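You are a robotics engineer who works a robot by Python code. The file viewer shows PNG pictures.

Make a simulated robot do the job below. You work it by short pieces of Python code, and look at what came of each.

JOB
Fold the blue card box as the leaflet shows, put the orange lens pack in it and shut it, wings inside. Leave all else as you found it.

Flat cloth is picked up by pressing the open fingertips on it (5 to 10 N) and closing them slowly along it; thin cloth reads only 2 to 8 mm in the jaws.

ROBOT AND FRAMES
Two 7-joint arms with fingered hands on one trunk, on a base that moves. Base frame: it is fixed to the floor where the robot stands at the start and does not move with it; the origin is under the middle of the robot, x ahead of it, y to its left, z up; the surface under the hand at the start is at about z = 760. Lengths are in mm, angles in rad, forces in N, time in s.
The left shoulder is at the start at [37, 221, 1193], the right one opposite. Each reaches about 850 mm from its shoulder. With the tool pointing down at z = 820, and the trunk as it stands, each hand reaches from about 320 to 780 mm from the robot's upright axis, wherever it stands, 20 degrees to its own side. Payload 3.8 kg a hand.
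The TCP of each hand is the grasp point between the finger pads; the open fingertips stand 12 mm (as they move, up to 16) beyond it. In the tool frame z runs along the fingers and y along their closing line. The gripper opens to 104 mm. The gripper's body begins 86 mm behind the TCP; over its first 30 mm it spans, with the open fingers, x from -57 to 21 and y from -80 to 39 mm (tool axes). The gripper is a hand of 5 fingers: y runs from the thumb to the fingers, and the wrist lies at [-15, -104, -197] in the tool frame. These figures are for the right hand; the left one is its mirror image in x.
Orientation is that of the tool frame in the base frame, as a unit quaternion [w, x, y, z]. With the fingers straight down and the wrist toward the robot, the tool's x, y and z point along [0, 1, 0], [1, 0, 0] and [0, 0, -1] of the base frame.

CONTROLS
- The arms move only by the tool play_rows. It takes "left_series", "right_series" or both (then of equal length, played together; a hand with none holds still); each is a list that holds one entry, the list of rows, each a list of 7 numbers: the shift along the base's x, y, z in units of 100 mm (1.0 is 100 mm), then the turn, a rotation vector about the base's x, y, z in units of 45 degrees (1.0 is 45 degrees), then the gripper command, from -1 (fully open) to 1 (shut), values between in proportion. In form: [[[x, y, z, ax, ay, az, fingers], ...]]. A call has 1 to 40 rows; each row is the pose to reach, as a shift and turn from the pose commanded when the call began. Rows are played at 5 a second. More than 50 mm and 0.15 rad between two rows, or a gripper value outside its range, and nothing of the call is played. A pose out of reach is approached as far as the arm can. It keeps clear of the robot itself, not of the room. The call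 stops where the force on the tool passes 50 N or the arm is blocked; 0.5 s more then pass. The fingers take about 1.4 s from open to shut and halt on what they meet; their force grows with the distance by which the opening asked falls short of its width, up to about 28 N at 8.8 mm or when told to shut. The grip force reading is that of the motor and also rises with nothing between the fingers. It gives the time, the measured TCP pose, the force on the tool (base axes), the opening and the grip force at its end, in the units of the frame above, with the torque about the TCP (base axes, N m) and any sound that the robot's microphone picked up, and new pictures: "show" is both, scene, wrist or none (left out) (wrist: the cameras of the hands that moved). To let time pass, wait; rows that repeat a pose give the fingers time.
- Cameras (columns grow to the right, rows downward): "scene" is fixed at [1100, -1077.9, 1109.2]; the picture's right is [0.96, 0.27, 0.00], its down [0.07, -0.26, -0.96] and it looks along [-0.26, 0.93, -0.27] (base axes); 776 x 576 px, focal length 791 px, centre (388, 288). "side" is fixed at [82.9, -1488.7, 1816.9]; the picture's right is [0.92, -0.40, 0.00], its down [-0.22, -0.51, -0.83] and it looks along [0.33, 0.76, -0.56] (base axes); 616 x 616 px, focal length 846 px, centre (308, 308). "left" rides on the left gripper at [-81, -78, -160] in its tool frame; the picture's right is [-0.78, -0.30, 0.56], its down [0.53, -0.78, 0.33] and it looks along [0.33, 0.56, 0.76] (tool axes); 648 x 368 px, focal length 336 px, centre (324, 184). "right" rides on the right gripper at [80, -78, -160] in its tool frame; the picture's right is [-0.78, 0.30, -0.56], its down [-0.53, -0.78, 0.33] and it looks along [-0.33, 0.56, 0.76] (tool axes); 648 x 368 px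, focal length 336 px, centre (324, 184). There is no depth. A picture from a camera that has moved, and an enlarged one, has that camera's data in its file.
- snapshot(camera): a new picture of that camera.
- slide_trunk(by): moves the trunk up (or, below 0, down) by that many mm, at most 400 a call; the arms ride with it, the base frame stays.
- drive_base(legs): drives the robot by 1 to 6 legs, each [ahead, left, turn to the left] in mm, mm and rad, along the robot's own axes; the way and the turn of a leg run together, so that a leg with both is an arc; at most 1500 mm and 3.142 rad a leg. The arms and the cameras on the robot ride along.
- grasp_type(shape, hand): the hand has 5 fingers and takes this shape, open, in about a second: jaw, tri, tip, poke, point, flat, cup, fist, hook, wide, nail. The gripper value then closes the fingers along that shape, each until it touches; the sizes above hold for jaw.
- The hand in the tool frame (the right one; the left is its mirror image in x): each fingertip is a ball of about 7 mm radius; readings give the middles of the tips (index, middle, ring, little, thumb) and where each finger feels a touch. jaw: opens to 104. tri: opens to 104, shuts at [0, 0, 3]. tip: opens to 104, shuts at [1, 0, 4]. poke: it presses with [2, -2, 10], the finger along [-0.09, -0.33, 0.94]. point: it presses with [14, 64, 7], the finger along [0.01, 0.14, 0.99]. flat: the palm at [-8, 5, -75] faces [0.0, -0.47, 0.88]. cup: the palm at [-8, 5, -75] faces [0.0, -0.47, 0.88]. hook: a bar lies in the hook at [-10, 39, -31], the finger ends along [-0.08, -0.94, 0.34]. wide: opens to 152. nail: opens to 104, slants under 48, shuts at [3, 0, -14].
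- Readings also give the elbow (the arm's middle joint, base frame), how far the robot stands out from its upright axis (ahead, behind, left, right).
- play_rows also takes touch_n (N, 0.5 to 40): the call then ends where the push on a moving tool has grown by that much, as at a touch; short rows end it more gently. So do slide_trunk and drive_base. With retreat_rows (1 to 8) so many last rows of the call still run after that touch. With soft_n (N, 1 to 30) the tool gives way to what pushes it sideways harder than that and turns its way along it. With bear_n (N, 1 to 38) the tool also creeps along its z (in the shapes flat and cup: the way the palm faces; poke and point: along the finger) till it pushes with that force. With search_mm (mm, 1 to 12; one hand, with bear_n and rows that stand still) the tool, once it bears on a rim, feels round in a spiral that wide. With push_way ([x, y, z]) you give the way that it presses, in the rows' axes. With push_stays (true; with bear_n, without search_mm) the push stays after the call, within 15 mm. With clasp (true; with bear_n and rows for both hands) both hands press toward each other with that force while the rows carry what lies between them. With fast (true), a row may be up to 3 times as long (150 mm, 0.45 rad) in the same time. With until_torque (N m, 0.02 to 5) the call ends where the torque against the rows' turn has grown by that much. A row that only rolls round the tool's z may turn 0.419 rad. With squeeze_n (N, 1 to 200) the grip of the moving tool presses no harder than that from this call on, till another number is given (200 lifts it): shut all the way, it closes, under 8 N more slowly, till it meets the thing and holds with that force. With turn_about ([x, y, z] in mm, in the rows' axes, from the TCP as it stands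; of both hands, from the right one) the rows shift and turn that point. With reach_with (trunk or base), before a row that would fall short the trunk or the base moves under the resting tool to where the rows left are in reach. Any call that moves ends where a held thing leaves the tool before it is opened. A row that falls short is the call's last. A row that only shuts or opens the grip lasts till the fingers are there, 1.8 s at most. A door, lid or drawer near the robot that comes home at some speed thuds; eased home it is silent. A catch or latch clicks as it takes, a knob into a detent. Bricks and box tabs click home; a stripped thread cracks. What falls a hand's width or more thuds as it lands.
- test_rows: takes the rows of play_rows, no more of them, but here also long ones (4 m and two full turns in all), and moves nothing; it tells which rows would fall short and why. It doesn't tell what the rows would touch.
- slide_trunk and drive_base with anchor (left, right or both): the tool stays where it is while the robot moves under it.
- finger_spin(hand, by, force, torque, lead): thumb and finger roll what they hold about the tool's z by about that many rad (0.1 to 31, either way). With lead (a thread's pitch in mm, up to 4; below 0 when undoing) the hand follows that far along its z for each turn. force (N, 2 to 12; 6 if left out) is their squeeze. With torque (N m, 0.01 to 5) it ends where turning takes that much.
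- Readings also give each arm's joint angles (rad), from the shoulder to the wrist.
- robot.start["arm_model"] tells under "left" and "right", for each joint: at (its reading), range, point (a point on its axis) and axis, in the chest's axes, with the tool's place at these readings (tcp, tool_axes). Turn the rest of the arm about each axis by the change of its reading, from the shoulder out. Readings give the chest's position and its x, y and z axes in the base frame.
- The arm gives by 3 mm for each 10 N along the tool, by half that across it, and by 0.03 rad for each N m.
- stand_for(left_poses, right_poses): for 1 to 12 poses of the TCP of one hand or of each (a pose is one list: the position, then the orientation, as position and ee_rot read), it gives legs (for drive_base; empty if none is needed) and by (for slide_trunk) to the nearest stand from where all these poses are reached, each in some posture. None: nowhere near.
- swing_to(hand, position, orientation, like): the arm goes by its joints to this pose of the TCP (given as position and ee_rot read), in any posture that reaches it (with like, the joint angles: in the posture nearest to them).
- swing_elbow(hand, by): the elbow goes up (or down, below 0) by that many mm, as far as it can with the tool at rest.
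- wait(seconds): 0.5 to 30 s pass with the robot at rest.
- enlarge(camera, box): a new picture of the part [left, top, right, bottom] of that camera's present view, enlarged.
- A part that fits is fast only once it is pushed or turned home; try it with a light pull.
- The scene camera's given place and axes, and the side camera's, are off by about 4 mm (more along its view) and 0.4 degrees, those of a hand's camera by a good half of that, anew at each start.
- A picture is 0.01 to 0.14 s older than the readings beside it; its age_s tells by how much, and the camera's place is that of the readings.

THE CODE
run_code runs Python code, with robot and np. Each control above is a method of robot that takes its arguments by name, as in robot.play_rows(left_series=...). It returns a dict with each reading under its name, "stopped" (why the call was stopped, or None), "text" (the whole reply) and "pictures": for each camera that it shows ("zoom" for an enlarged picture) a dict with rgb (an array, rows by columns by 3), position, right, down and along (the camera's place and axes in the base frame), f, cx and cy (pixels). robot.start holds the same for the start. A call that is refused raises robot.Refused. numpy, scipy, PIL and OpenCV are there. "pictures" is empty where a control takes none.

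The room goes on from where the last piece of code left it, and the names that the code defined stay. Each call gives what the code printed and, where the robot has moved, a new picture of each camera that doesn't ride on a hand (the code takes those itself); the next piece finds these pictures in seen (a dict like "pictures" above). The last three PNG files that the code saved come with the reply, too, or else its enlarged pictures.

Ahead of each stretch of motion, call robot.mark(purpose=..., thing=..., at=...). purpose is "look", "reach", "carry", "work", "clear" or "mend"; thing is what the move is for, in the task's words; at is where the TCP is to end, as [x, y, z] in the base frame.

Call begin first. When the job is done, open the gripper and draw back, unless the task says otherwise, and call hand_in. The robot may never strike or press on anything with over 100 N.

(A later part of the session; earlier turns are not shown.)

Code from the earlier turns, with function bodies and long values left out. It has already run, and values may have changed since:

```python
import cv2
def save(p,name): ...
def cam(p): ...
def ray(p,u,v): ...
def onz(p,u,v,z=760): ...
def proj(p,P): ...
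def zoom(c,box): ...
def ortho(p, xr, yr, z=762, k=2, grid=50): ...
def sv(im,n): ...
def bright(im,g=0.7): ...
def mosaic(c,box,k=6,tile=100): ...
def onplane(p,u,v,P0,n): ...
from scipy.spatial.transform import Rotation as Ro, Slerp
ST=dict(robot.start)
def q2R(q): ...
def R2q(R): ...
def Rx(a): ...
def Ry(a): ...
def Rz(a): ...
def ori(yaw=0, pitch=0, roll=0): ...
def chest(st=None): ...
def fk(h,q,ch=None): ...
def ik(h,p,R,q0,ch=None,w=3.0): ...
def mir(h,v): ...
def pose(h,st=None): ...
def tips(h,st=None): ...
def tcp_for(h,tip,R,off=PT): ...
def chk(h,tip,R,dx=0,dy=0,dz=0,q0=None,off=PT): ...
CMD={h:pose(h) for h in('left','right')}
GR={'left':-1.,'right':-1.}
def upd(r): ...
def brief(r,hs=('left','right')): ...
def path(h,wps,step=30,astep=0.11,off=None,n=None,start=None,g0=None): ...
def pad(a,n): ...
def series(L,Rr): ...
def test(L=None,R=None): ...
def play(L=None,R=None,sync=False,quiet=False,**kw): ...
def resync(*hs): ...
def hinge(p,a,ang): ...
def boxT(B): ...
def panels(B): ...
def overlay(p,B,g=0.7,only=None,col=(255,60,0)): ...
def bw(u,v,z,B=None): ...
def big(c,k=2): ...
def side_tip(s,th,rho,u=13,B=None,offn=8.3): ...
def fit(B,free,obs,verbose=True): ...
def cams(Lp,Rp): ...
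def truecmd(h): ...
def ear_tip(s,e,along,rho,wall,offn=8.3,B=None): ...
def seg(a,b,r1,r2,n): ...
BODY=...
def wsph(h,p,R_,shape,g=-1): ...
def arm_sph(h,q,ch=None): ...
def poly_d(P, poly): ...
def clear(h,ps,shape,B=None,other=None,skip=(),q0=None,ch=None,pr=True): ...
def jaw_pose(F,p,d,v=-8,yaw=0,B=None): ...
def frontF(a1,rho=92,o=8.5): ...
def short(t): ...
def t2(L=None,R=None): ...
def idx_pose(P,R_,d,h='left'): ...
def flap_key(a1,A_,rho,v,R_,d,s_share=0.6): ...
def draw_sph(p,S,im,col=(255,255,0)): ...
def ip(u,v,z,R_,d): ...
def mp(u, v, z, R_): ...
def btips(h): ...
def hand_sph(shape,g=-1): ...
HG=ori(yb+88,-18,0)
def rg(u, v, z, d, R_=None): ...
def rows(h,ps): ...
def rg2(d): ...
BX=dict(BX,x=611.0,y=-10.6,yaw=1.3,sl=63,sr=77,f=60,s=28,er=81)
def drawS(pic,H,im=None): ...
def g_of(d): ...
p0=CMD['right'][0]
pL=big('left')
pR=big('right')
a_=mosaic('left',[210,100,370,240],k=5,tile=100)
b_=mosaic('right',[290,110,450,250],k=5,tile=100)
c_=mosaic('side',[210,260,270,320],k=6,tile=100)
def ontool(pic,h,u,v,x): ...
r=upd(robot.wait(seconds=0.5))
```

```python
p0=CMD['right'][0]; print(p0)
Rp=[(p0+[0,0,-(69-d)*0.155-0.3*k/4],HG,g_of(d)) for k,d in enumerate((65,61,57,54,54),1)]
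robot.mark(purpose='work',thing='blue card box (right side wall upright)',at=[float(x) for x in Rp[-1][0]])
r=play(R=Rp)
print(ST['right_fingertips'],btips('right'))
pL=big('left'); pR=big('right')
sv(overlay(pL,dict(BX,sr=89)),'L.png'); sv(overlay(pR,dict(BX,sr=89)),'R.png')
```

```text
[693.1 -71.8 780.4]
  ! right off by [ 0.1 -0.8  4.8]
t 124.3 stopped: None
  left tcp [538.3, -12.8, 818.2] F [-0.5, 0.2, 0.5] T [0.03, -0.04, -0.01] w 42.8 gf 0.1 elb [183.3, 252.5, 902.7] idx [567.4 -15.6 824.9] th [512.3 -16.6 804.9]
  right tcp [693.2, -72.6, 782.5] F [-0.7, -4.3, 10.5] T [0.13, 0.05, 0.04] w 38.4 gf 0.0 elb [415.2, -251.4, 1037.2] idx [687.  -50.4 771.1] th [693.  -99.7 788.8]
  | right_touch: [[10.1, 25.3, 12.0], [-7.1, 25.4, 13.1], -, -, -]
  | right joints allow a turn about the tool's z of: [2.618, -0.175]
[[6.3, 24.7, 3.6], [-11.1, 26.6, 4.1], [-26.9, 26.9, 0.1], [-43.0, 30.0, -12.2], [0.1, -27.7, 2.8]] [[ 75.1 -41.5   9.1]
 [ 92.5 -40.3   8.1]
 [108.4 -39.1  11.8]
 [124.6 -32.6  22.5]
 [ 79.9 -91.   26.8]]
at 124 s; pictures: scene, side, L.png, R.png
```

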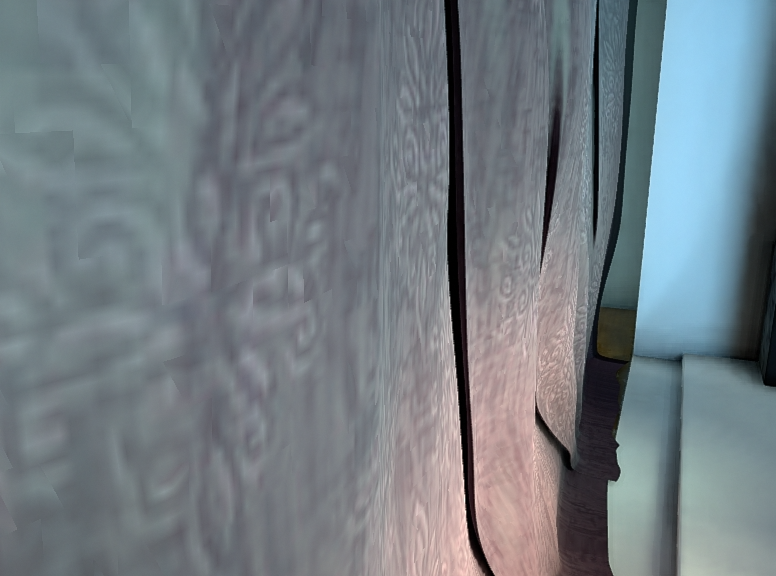

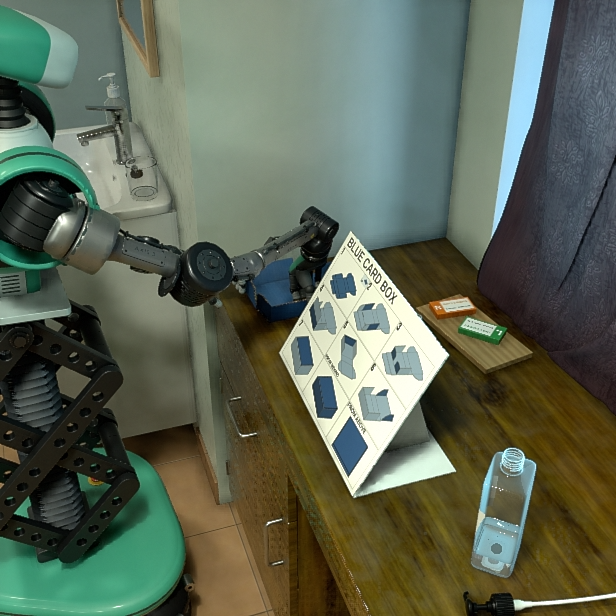

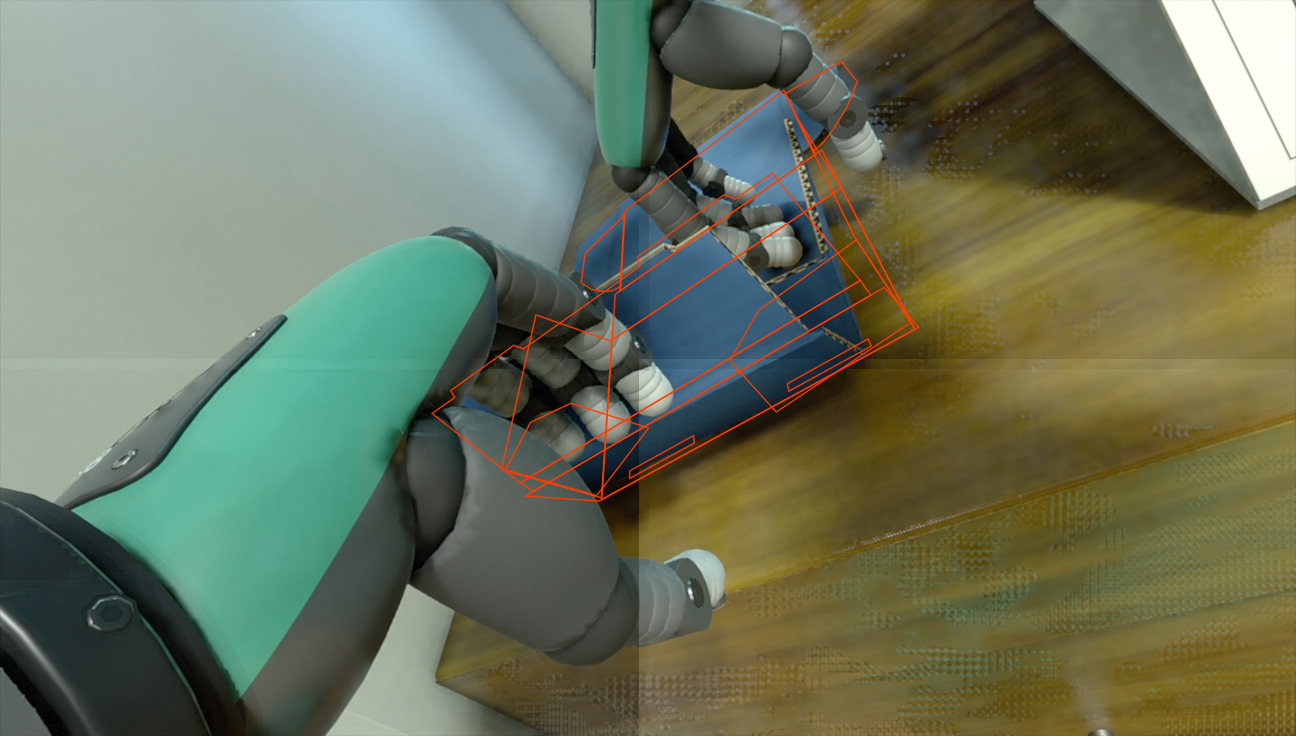

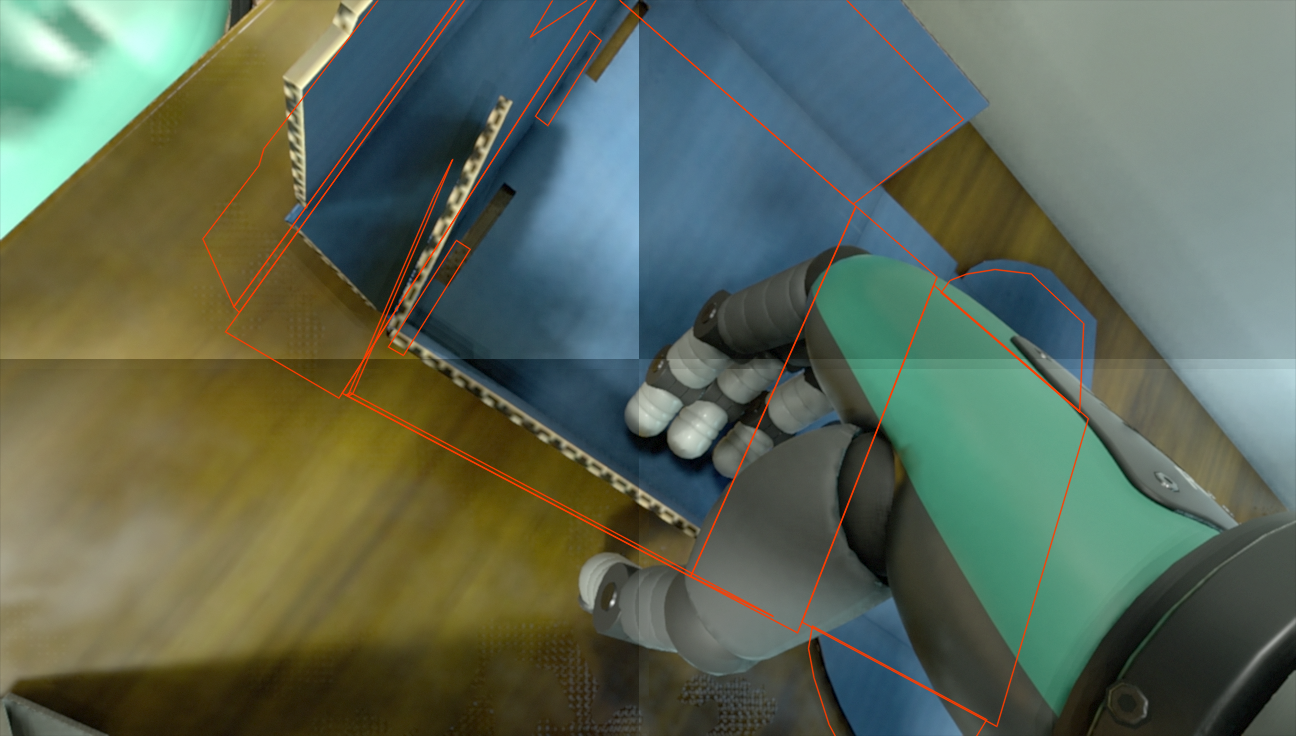

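```python
obs=[(pR,'slotr',0,505,183),(pR,'slotr',1,517,192),(pR,'slotr',2,447,286),
(pR,'slotl',0,587,76),(pR,'slotl',1,597,83),(pR,'slotl',2,650,9),
(pR,'sl',2,989,103),(pR,'sr',3,391,333),(pR,'f',2,287,220),(pR,'i',10,292,82),(pR,'er',3,505,98),(pR,'base',1,882,186),
(pL,'sr',3,824,252),(pL,'sr',2,788,119),(pL,'f',2,823,328),(pL,'i',10,708,228),(pL,'base',3,863,349)]
B2=fit(dict(BX,y=15,yaw=-3),['x','y','yaw','sl','sr','f','s','er'],obs)
a_=mosaic('left',[340,10,460,180],k=5,tile=100)
sv(bright(a_['rgb'],0.7),'a.png')
pS=mosaic('side',[200,230,330,330],k=6,tile=100); sv(overlay(pS,B2),'S.png')
pR2=big('right'); sv(overlay(pR2,B2),'R.png')
```

```text
{'x': 615.2, 'y': 11.6, 'yaw': -1.8, 'sl': 61.3, 'sr': 76.6, 'f': 56.9, 's': 29.5, 'er': 80.5} res [-0.3, 1.1, -0.2, 1.4, 0.4, 1.8, -0.9, -0.1, -0.5, 0.8, -0.2, 0.1, 1.6, -0.5, -1.9, 1.8, 0.1, 2.1, -0.3, 1.0, -0.7, 1.1, 0.8, 0.8, -0.1, 2.5, -1.4, 2.1, -1.4, 1.4, -1.2, 0.9, -1.6, 3.4]
at 124 s; pictures: a.png, S.png, R.png
```

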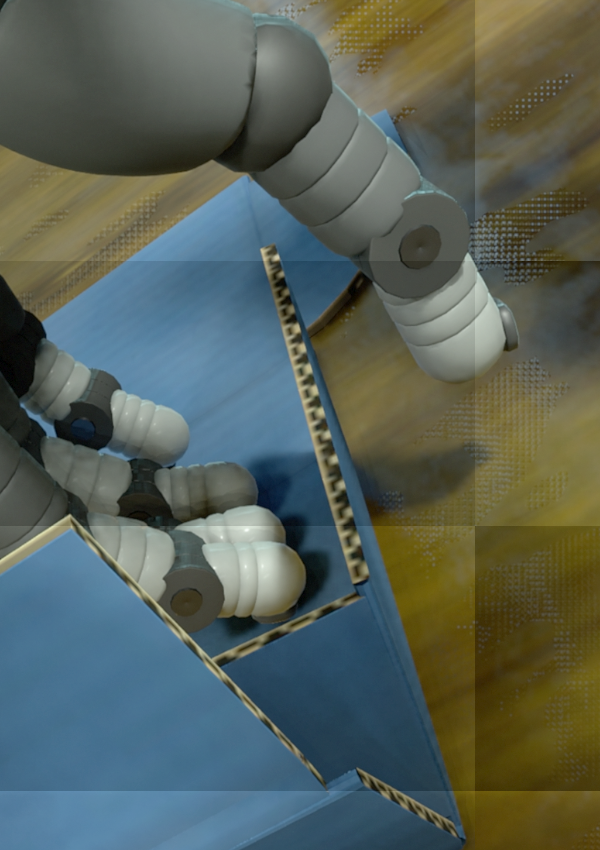

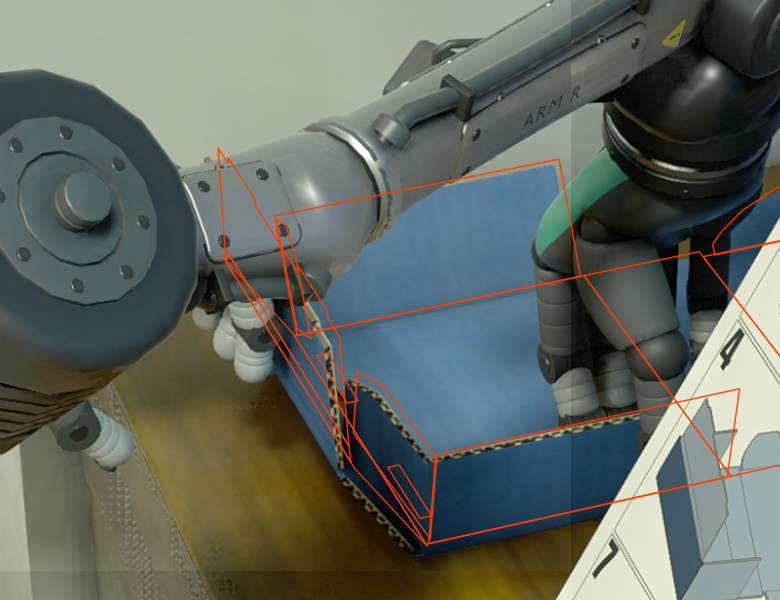

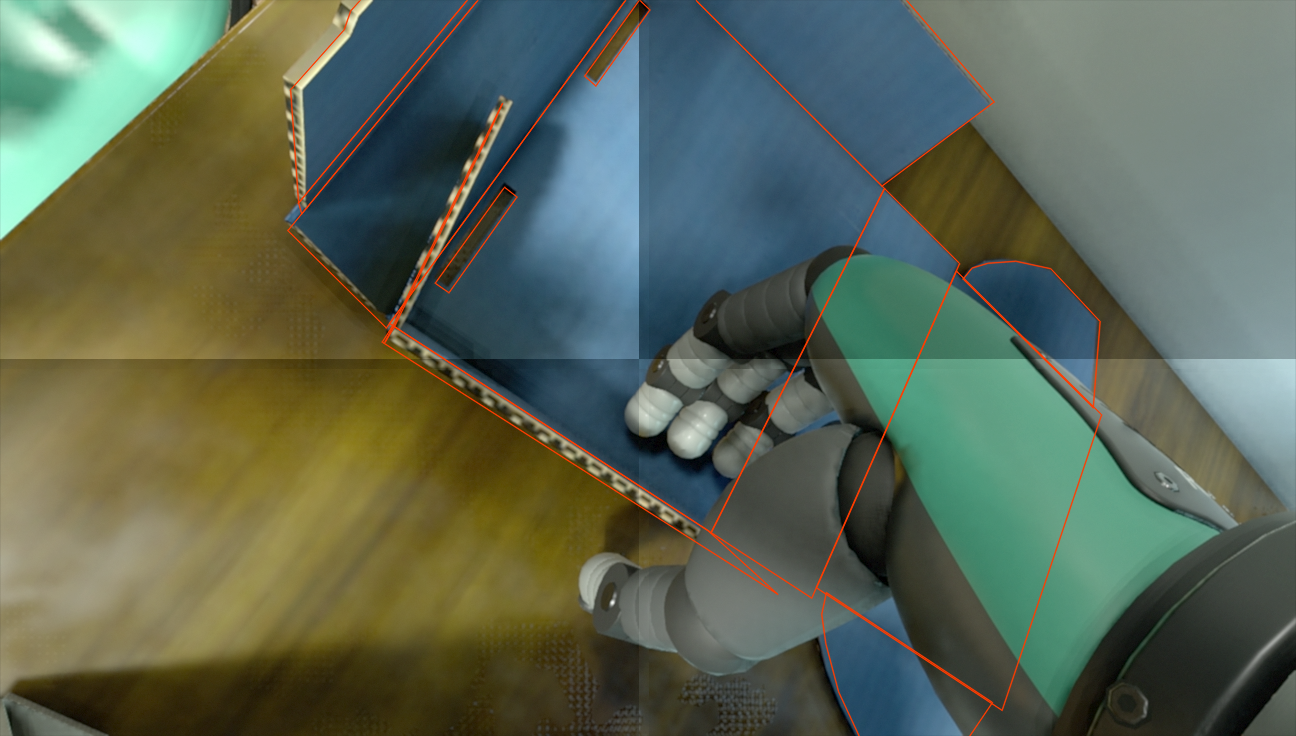

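```python
BX=dict(BX,x=614.6,y=10.6,yaw=-1.8,sl=62,sr=77,f=58,s=29,er=80.5)
print(btips('right'))
iT=np.linalg.inv(boxT(BX)); pr,Rr=pose('right')
def tob(P): return (iT@np.r_[P,1])[:3].round(1)
print('cam in box',tob(a_['position']))
for n,(u,v,x) in dict(tipc=(458,338,0),tip_in=(412,350,0),ip_in=(380,290,0),ipc=(420,247,9),p1=(320,238,0),p2=(255,180,0),p3=(215,162,0),mcp=(280,90,5)).items():
    q=ontool(a_,'right',u,v,x); print(n,q,tob(pr+Rr@q))
```

```text
[[  74.3  -58.7    9.1]
 [  91.7  -56.5    8.1]
 [ 107.4  -54.5   11.8]
 [ 123.2  -47.2   22.5]
 [  81.8 -107.8   26.8]]
cam in box [-195.1 -123.3  173.7]
tipc [  0.  -29.6   1.4] [  81.9 -109.1   28.8]
tip_in [  0.  -23.8  -3.7] [  81.7 -102.    31.7]
ip_in [  0.  -28.7 -15.4] [  81.7 -102.9   44.4]
ipc [  9.  -39.1 -18.7] [  72.9 -111.9   50.8]
p1 [  0.  -30.  -29.5] [ 81.5 -99.5  58.1]
p2 [  0.  -31.5 -44.4] [ 81.4 -96.1  72.7]
p3 [  0.  -30.3 -51.5] [ 81.2 -92.7  79. ]
mcp [  5.  -44.8 -51.4] [  76.6 -106.6   83.6]
at 124 s; pictures: none, as the robot has not moved
```

```python
_old_hs=hand_sph
def hand_sph(shape,g=-1):
    if shape!='jaw': return _old_hs(shape,g)
    S=list(BODY); d=(14+52*(1-g))/2
    for x,z,ex in((6,4,0),(-11,4,3),(-27.5,0,1),(-43,-13,-2)):
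        dl=float(np.interp(d,[7,29,34.5,59],[15,11,8.5,0]))+ex
        k=np.array((x,26,-74+min(z,0)*0.5));t=np.array((x,d,z));dip=np.array((x,d+dl,z-12.5));m=np.array((x,47+0.35*(d-29)+ex,z-35))
        S+=seg(k,m,11,9.5,3)+seg(m,dip,9.5,8.3,3)+seg(dip,t,8.3,7.3,3)
    e=float(np.interp(d,[7,27.5,42,59],[14,10.5,7,0]))
    S+=seg((5,-35,-95),(0,-d-e-6.5+max(0,d-27)*0.3,-52),16,14,3)+seg((0,-d-e-6.5+max(0,d-27)*0.3,-52),(0,-d-e,-19),12,9.5,4)+seg((0,-d-e,-19),(0,-d,2.5),9.5,7.3,4)
    return np.array(S,float)
print(len(hand_sph('jaw')),len(BODY))
def rgp(u,v,z,pt,d=54,yaw=88.3):
    R_=ori(yaw,pt,0); return (bw(u,v,z)-R_@np.array([6,26.,4.]),R_,g_of(d))
for v,pt in [(-37,-8),(-37,-14),(-37,-20),(-37,-22),(-36,-6),(-36,-20)]:
    ps=[rgp(78,v,8.3,pt)]; H=wsph('right',*ps[0][:2],'jaw',ps[0][2])
    for sr in np.arange(60,100,0.5):
        if (poly_d(H[:,:3],panels(dict(BX,sr=sr))['sr'])-H[:,3]-1.3).min()>0: break
    print(v,pt,'wall at',sr,end=' '); clear('right',ps,'jaw',None)
SR=clear('right',[rgp(78,-37,8.3,-22)],'jaw',None,pr=False)[0]
yw=1
keys=[(-46,67,24,58),(-25,76,27,58),(-8,83,29,58),(10,86,30,58),(25,83,29,58),(35,73,26,58),(40,57,20,58),(36,43,14,49),(27,31,10,37),(16,22,7,26)]
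for (u,z,pt,d) in keys:
    R_=ori(yw,pt,0); ps=ip(u,0,z,R_,d)
    H=wsph('left',ps[0],ps[1],'jaw',ps[2]); Hb=(np.c_[H[:,:3],np.ones(len(H))]@np.linalg.inv(boxT(BX)).T)[:,:3]
    best=None
    for A in np.arange(0,181,1):
        B=dict(BX,f=90,s=A*0.6,i=A*0.4); P=panels(B)['i'][[0,1,10,11]]
        dd=poly_d(H[:,:3],P)-H[:,3]-1.3
        if dd.min()<0: best=(int(A),int(dd.argmin())-len(BODY))
    print((u,z,pt,d),'thumb',Hb[-1].round(1),'flap',best,end=' ')
    clear('left',[ps],'jaw',dict(BX,f=90,sr=89,sl=80),other=SR,skip=('i','s'))
```

```text
67 20
-37 -8 wall at 76.5 right {'leaflet': (20, 0), 'desk': (3, 0)} q [0.99, 0.17, -0.79, 0.86, 1.15, -1.31, -1.18] elb [ 405.3 -251.1 1026.6]
-37 -14 wall at 82.5 right {'desk': (3, 0)} q [1.02, 0.14, -0.85, 0.84, 1.08, -1.34, -1.11] elb [ 411.5 -241.3 1034.4]
-37 -20 wall at 87.5 right {'desk': (3, 0)} q [1.07, 0.1, -0.91, 0.81, 1.02, -1.37, -1.05] elb [ 417.5 -228.  1043.1]
-37 -22 wall at 89.5 right {'desk': (3, 0)} q [1.08, 0.09, -0.93, 0.79, 0.99, -1.38, -1.04] elb [ 419.4 -222.8 1046.2]
-36 -6 wall at 77.0 right {'leaflet': (14, 0), 'desk': (3, 0)} q [0.97, 0.18, -0.77, 0.86, 1.17, -1.3, -1.21] elb [ 403.4 -252.9 1024.3]
-36 -20 wall at 89.0 right {'desk': (3, 0)} q [1.07, 0.1, -0.91, 0.8, 1.01, -1.36, -1.05] elb [ 417.7 -227.2 1043.3]
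(-46, 67, 24, 58) thumb [-99.8   3.4  44.8] flap None left {} q [0.08, 0.34, -0.9, 2.09, -0.7, -1.21, 1.05] elb [177.2 295.9 910. ]
(-25, 76, 27, 58) thumb [-77.6   3.4  51. ] flap None left {'b_el': (28, 0), 'b_f': (29, 0)} q [0.12, 0.33, -0.89, 2.05, -0.72, -1.18, 1.07] elb [188.2 293.  909.9]
(-8, 83, 29, 58) thumb [-59.7   3.5  56.2] flap (8, 14) left {'b_el': (29, 0), 'b_f': (27, 0)} q [0.15, 0.32, -0.88, 2.02, -0.72, -1.15, 1.08] elb [197.8 290.  910.2]
(10, 86, 30, 58) thumb [-41.2   3.5  58.3] flap (29, 8) left {'b_el': (33, 0), 'b_f': (30, 0)} q [0.19, 0.3, -0.87, 1.98, -0.71, -1.12, 1.08] elb [208.6 285.7 910.7]
(25, 83, 29, 58) thumb [-26.7   3.5  56.2] flap (50, 8) left {'b_el': (22, 0), 'b_er': (26, 0), 'b_f': (19, 0), 'other': (31, 0)} q [0.22, 0.28, -0.85, 1.93, -0.67, -1.11, 1.06] elb [219.2 280.2 911.3]
(35, 73, 26, 58) thumb [-18.    3.4  48.9] flap (71, 8) left {'b_el': (15, 0), 'b_er': (19, 0), 'b_f': (9, 0), 'other': (21, 0)} q [0.25, 0.26, -0.83, 1.89, -0.59, -1.12, 1.02] elb [228.4 274.2 912.1]
(40, 57, 20, 58) thumb [-15.2   3.3  38.6] flap (96, 17) left {'desk': (33, 0), 'b_base': (33, 0), 'b_el': (13, 0), 'b_er': (14, 0), 'b_f': (7, 0), 'other': (14, 0)} q [0.28, 0.23, -0.8, 1.85, -0.47, -1.16, 0.94] elb [238.6 265.7 913.1]
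(36, 43, 14, 49) thumb [-12.1   3.7  32.6] flap (121, 17) left {'desk': (27, 0), 'b_base': (26, 0), 'b_sl': (29, 0), 'b_el': (11, 0), 'b_er': (14, 0), 'b_f': (4, 0), 'other': (11, 0)} q [0.31, 0.2, -0.77, 1.81, -0.36, -1.21, 0.87] elb [247.1 257.3 914.3]
(27, 31, 10, 37) thumb [-9.9  4.2 26.1] flap (151, 17) left {'desk': (21, 0), 'b_base': (19, 0), 'b_sl': (26, 0), 'b_el': (9, 0), 'b_er': (14, 0), 'b_f': (1, 0), 'other': (15, 0)} q [0.32, 0.18, -0.74, 1.78, -0.3, -1.25, 0.83] elb [250.5 252.3 914.7]
(16, 22, 7, 26) thumb [-10.3   4.7  20.3] flap (180, 35) left {'desk': (15, 0), 'b_base': (13, 0), 'b_sl': (25, 0), 'b_el': (7, 0), 'b_er': (14, 0), 'b_f': (2, 0), 'other': (19, 0)} q [0.32, 0.17, -0.73, 1.77, -0.26, -1.27, 0.8] elb [250.9 249.3 914.5]
at 124 s; pictures: none, as the robot has not moved
```

```python
gR=GR['right']; gL=GR['left']
def W(ps,g): return (ps[0],ps[1],g)
Rp=[W(rgp(75,-57,13,-17),gR),W(rgp(77,-46,15,-12),gR),W(rgp(78,-39,13,-9),gR),W(rgp(78,-38,7,-9),gR),W(rgp(78,-38,3,-9),gR),W(rgp(78,-38,2.8,-9),gR),
    W(rgp(78,-38,2.8,-13),gR),W(rgp(78,-38,2.8,-18),gR),W(rgp(78,-38,2.8,-22),gR),W(rgp(78,-38,2.8,-22),gR)]
e=ip(-49,0,66,ori(0,24,0),58)
Lp=path('left',[(e[0],e[1],gL)],n=6)
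clear('right',Rp,'jaw',BX); clear('left',Lp,'jaw',BX)
robot.mark(purpose='mend',thing='blue card box (hold base anew, right side wall upright)',at=[float(x) for x in Rp[-1][0]])
r=play(L=Lp,R=Rp)
print(btips('right'))
pL=big('left'); pR=big('right')
sv(overlay(pL,dict(BX,sr=89)),'L.png'); sv(overlay(pR,dict(BX,sr=89)),'R.png')
```

```text
right {'leaflet': (23, 5), 'desk': (-3, 5), 'b_base': (-6, 9), 'b_sr': (-8, 9), 'b_b': (2, 9)} q [1.08, 0.08, -0.93, 0.77, 0.99, -1.36, -1.05] elb [ 418.9 -221.4 1045.4]
left {'b_er': (34, 0), 'b_f': (23, 0), 'b_s': (18, 0), 'b_i': (5, 0)} q [0.07, 0.36, -0.9, 2.1, -0.69, -1.2, 1.05] elb [175.4 300.6 911.2]
  ! right off by [-0.2  4.7  6.3]
t 126.8 stopped: None
  left tcp [537.9, 18.5, 818.6] F [1.2, -1.1, 0.3] T [-0.03, 0.04, 0.01] w 42.8 gf 0.1 elb [179.7, 304.2, 910.9] idx [566.3  12.6 826.1] th [512.1  17.5 804.5]
  right tcp [696.5, -47.9, 784.5] F [-0.4, 2.5, 10.4] T [0.31, 0.12, -0.08] w 40.1 gf 0.0 elb [421.5, -215.7, 1050.0] idx [690.5 -25.5 770.8] th [695.7 -74.6 792.5]
  | right_touch: [[10.2, 26.9, 11.3], -, -, -, [0.1, -28.5, -14.6]]
  | left joints allow a turn about the tool's z of: [5.411, -0.698]
  | right joints allow a turn about the tool's z of: [2.443, -0.175]
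[[ 77.  -33.7   8.8]
 [ 94.7 -32.8   8.6]
 [110.5 -30.9  12.2]
 [126.5 -23.3  22.4]
 [ 83.7 -82.6  30.5]]
at 127 s; pictures: scene, side, L.png, R.png
```

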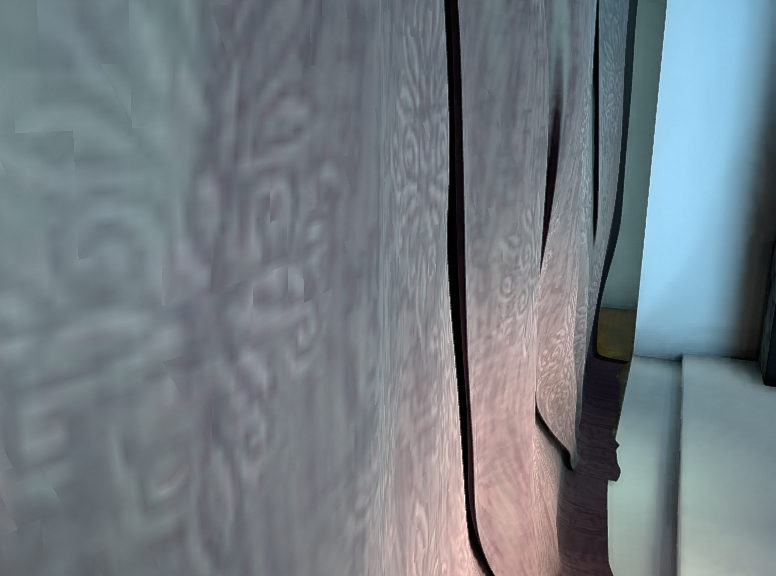

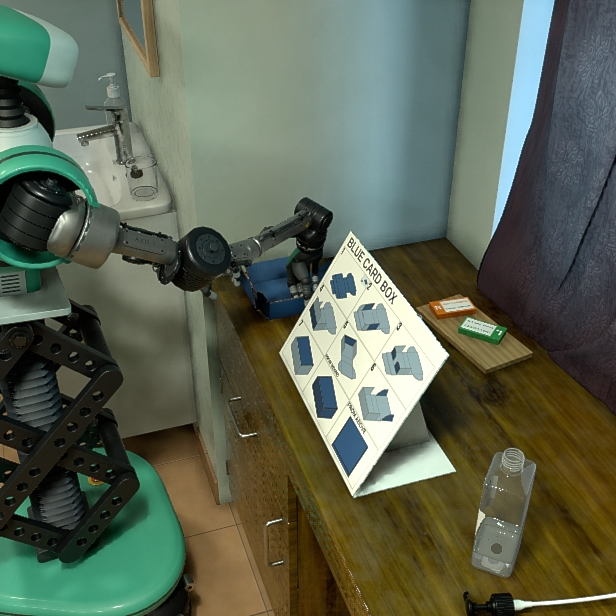

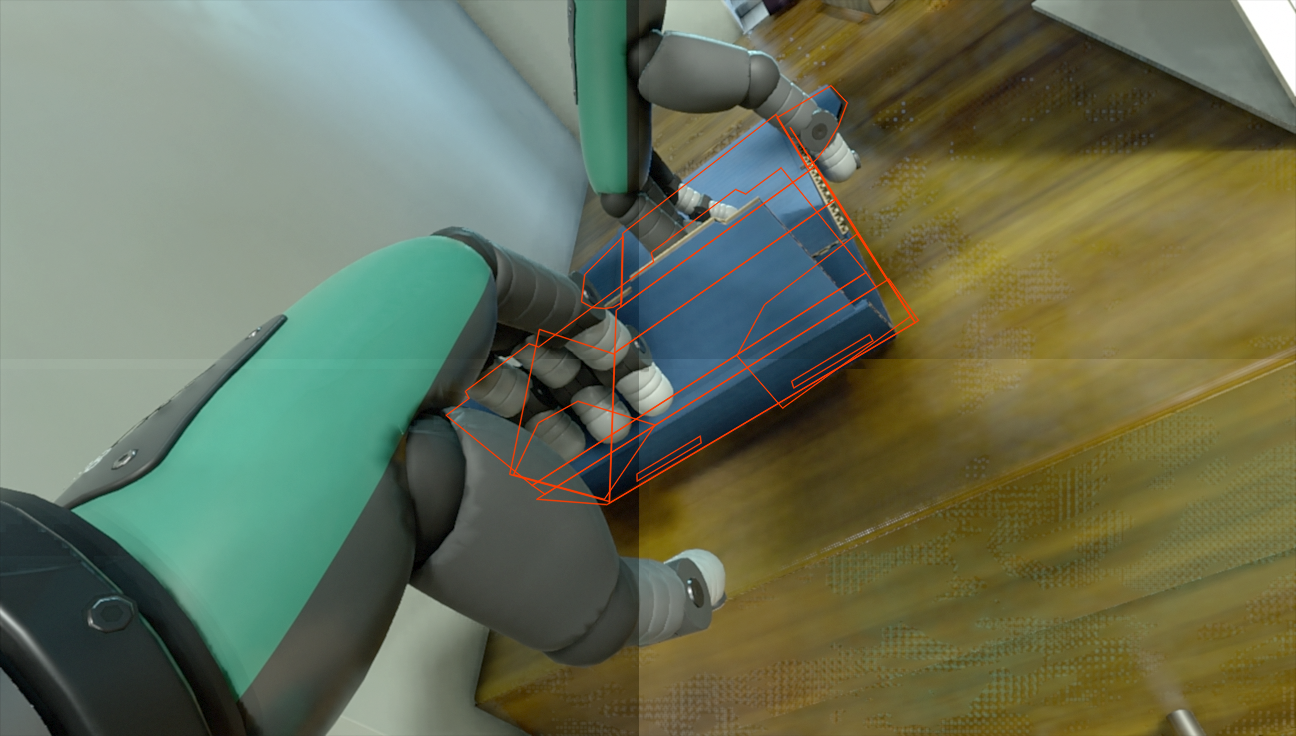

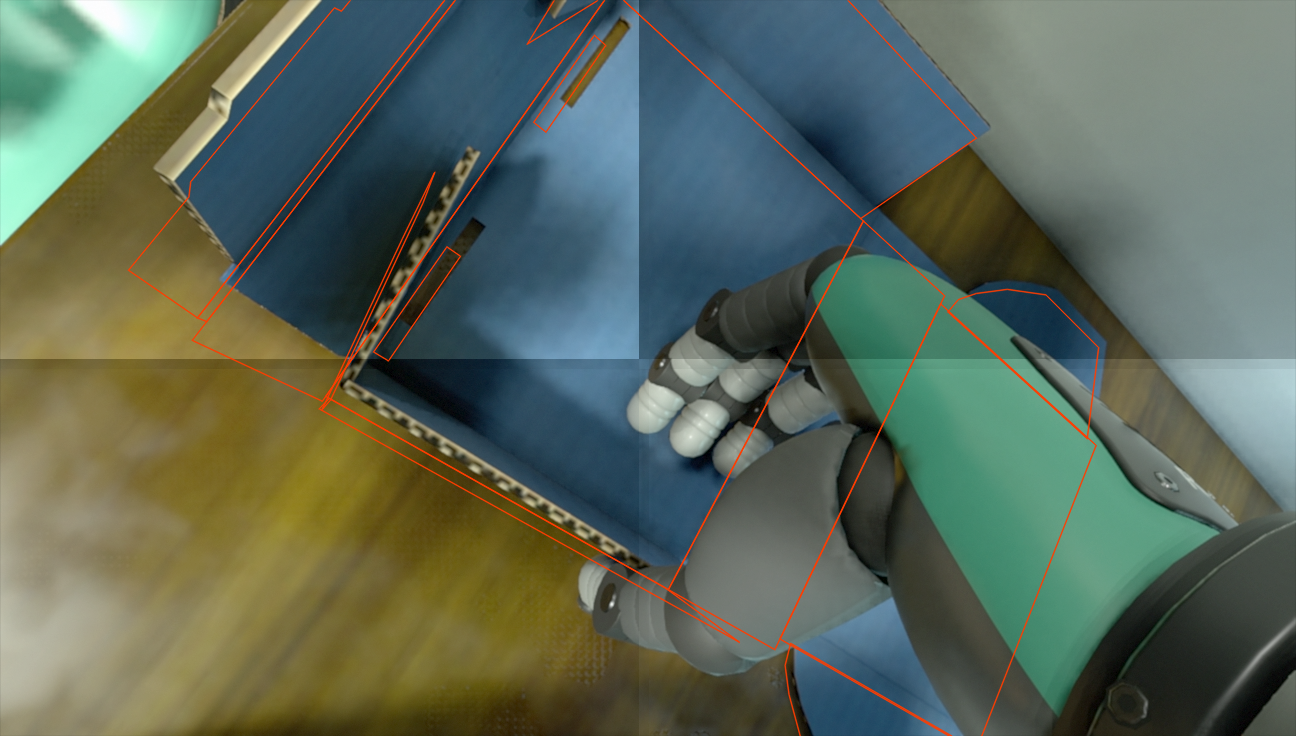

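```python
obs=[(pR,'slotr',0,473,218),(pR,'slotr',1,486,227),(pR,'slotr',2,414,328),
(pR,'slotl',0,561,100),(pR,'slotl',1,572,108),(pR,'slotl',2,631,26),(pR,'slotl',3,621,18),
(pR,'sl',2,990,129),(pR,'sr',3,344,384),(pR,'f',2,224,279),(pR,'i',10,163,172),(pR,'er',3,473,150),(pR,'base',1,873,209),
(pL,'sr',3,846,235),(pL,'f',2,866,298),(pL,'i',10,758,199),(pL,'base',3,897,334)]
B2=fit(dict(BX,y=18,sr=86),['x','y','yaw','sl','sr','f','s','er'],obs)
print(truecmd('right'),CMD['right'][0],pose('right')[0], Ro.from_matrix(pose('right')[1]@CMD['right'][1].T).as_rotvec(degrees=True))
sv(overlay(pL,B2),'L.png'); sv(overlay(pR,B2),'R.png')
pS=mosaic('side',[200,220,330,330],k=6,tile=100); sv(overlay(pS,B2),'S.png')
```

```text
{'x': 616.9, 'y': 21.2, 'yaw': -2.9, 'sl': 64.6, 'sr': 82.3, 'f': 55.0, 's': 29.0, 'er': 83.3} res [-0.5, 0.7, -0.4, 0.9, -0.4, 0.7, -0.9, 0.2, -0.7, 0.8, -0.5, 0.5, -0.8, -0.2, 1.0, -0.0, -1.6, 0.8, -0.6, 2.2, -0.9, 1.5, -0.5, 0.9, 1.9, -0.2, -1.5, 1.6, -1.8, 1.8, -1.6, 0.7, -3.3, 1.0]
[-0.2  0.2  0.1] [696.5 -52.4 778.3] [696.5 -47.9 784.5] [-0.4 -0.1  0.2]
at 127 s; pictures: scene, side, L.png, R.png, S.png
```

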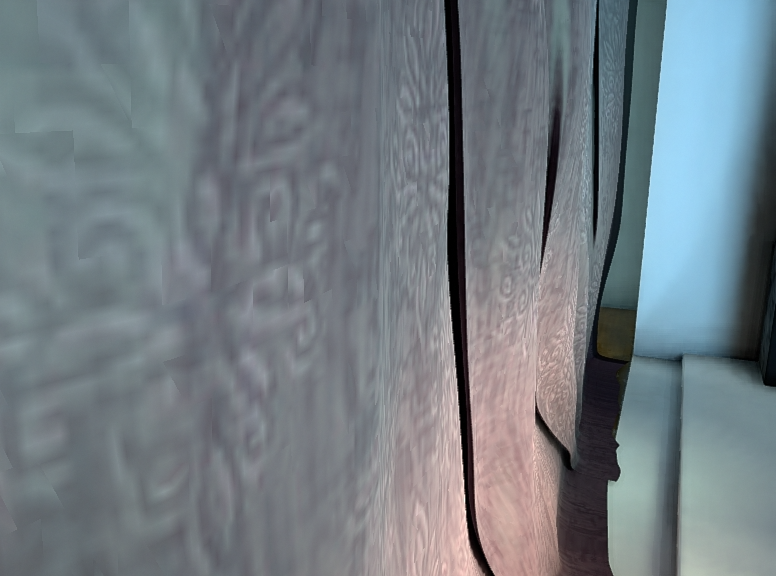

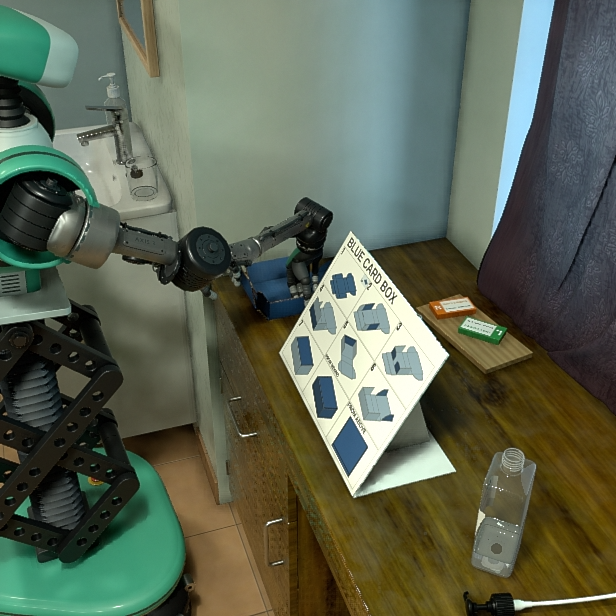

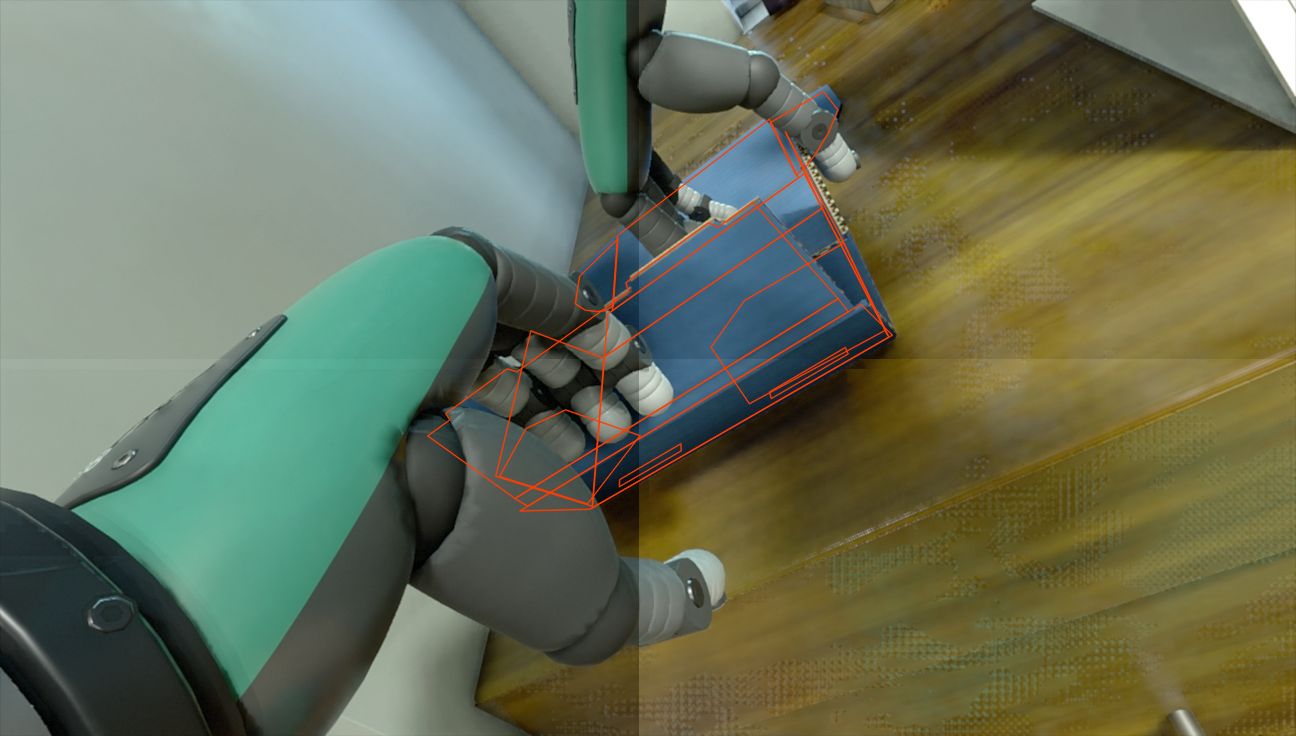

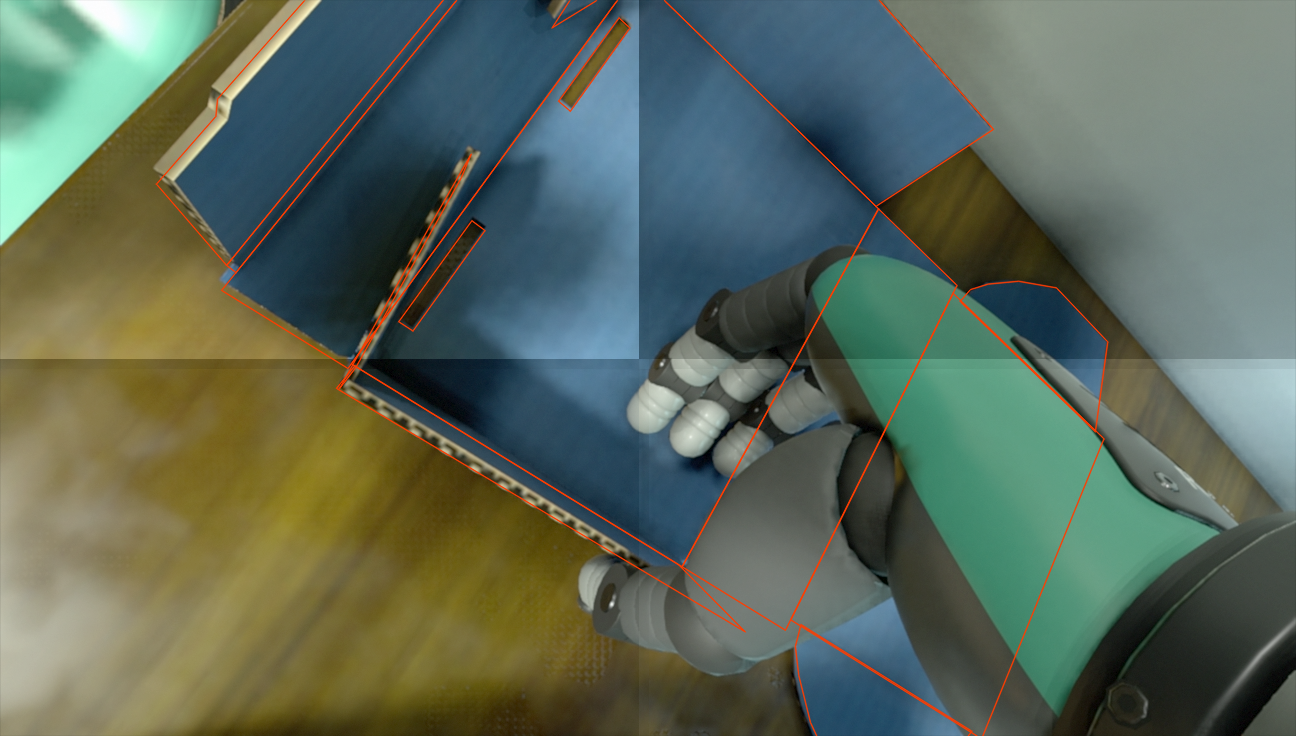

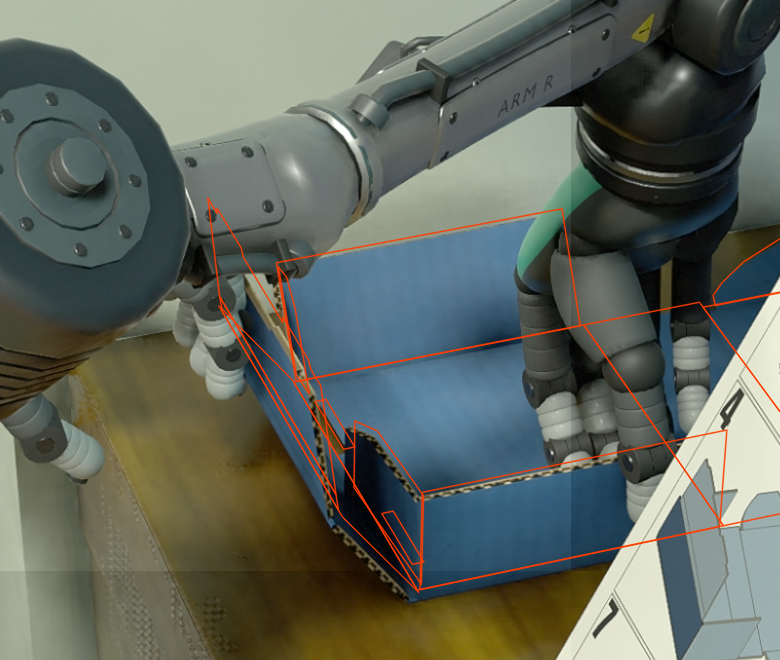

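```python
BX=dict(BX,x=616.4,y=20.3,yaw=-2.9,sl=64,sr=83,f=56,s=29,er=83)
print(btips('left'),btips('right'))
pr,Rr=pose('right'); SR=np.r_[wsph('right',pr,Rr,'jaw',GR['right']),arm_sph('right',np.array(ST['right_joint angles']))]
print(np.round(BODY,0).tolist())
keys=[(-25,76,27,58),(-8,83,29,58),(10,86,30,58),(25,83,29,58),(35,73,26,58),(40,57,20,58),(36,43,14,49),(27,31,10,37),(16,22,7,26)]
for v in (-22,-12,-2):
    ps=[ip(u,v,z,ori(-2.9,pt,0),d) for (u,z,pt,d) in keys]
    print(v,end=' '); clear('left',ps,'jaw',dict(BX,f=90,sr=89,sl=80),other=SR,skip=('i','s'))
```

```text
[[ -49.7  -10.2   64.1]
 [ -51.     7.3   64.7]
 [ -53.1   22.8   68.8]
 [ -56.4   38.5   79.8]
 [-104.    -8.1   42.5]] [[ 76.3 -42.    8.8]
 [ 94.  -40.8   8.6]
 [109.7 -38.6  12.2]
 [125.6 -30.6  22.4]
 [ 84.  -90.7  30.5]]
[[82.0, -82.0, -165.0, 24.0], [88.0, -92.0, -178.0, 22.0], [45.0, -78.0, -160.0, 14.0], [-15.0, -104.0, -197.0, 40.0], [10.0, -104.0, -197.0, 36.0], [-40.0, -104.0, -197.0, 36.0], [-15.0, -85.0, -170.0, 42.0], [-15.0, -66.0, -146.0, 42.0], [2.0, -45.0, -118.0, 19.0], [2.0, -24.0, -107.0, 18.0], [2.0, -3.0, -95.0, 16.0], [2.0, 18.0, -84.0, 15.0], [-15.0, -45.0, -118.0, 19.0], [-16.0, -24.0, -107.0, 18.0], [-16.0, -3.0, -95.0, 16.0], [-17.0, 18.0, -84.0, 15.0], [-34.0, -45.0, -118.0, 19.0], [-36.0, -24.0, -107.0, 18.0], [-37.0, -3.0, -95.0, 16.0], [-39.0, 18.0, -84.0, 15.0]]
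-22 left {'desk': (15, 8), 'b_base': (13, 8), 'b_el': (13, 8), 'b_er': (-4, 7), 'b_f': (1, 7), 'other': (6, 6)} q [0.38, 0.2, -0.79, 1.75, -0.19, -1.25, 0.81] elb [265.2 259.9 920.7]
-12 left {'desk': (15, 8), 'b_base': (13, 8), 'b_el': (11, 8), 'b_er': (4, 8), 'b_f': (1, 7), 'other': (8, 6)} q [0.38, 0.23, -0.79, 1.77, -0.17, -1.25, 0.81] elb [264.5 269.  921.9]
-2 left {'desk': (15, 8), 'b_base': (13, 8), 'b_sl': (27, 8), 'b_el': (8, 8), 'b_er': (14, 8), 'b_f': (1, 7), 'other': (10, 6)} q [0.38, 0.26, -0.78, 1.79, -0.15, -1.24, 0.81] elb [263.8 278.1 923.3]
at 127 s; pictures: none, as the robot has not moved
```

```python
def lk(u,z,pt,d=None,v=-12):
    R_=ori(BX['yaw'],pt,0); dd=58 if d is None else d
    ps=ip(u,v,z,R_,dd); return (ps[0],ps[1],gL if d is None else ps[2])
Lp=path('left',[lk(-42,68,25),lk(-25,76,27),lk(-8,83,29),lk(10,86,30),lk(24,83.5,29),lk(31,78,27.5)],step=9)
print(len(Lp))
robot.mark(purpose='work',thing='blue card box (front wall up, inner wall over the ears)',at=[float(x) for x in Lp[-1][0]])
r=play(L=Lp)
pL=big('left'); pR=big('right'); pS=mosaic('side',[200,220,330,330],k=6,tile=100)
Bq=dict(BX,f=90,s=55,i=8,er=90,el=90)
sv(overlay(pL,Bq),'L.png'); sv(bright(pR['rgb'],0.65),'R.png'); sv(bright(pS['rgb'],0.8),'S.png')
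```

```text
10
t 129.4 stopped: None
  left tcp [619.3, 15.0, 831.0] F [-1.8, 2.1, 2.0] T [-0.02, -0.07, 0.02] w 41.1 gf 0.1 elb [230.5, 293.1, 916.7] idx [645.2   7.3 840.7] th [594.5  15.2 815.2]
  right tcp [697.6, -50.1, 785.1] F [0.6, 1.2, 11.5] T [0.28, 0.05, -0.06] w 39.6 gf 0.0 elb [421.5, -215.7, 1050.0] idx [691.8 -26.  771.4] th [696.7 -76.8 793.1]
  | left_touch: [[-9.5, 30.2, 12.1], -, -, -, -]
  | right_touch: [[9.7, 27.9, 12.0], -, -, -, -]
  | left joints allow a turn about the tool's z of: [4.887, -1.047]
at 130 s; pictures: scene, side, L.png, R.png, S.png
```

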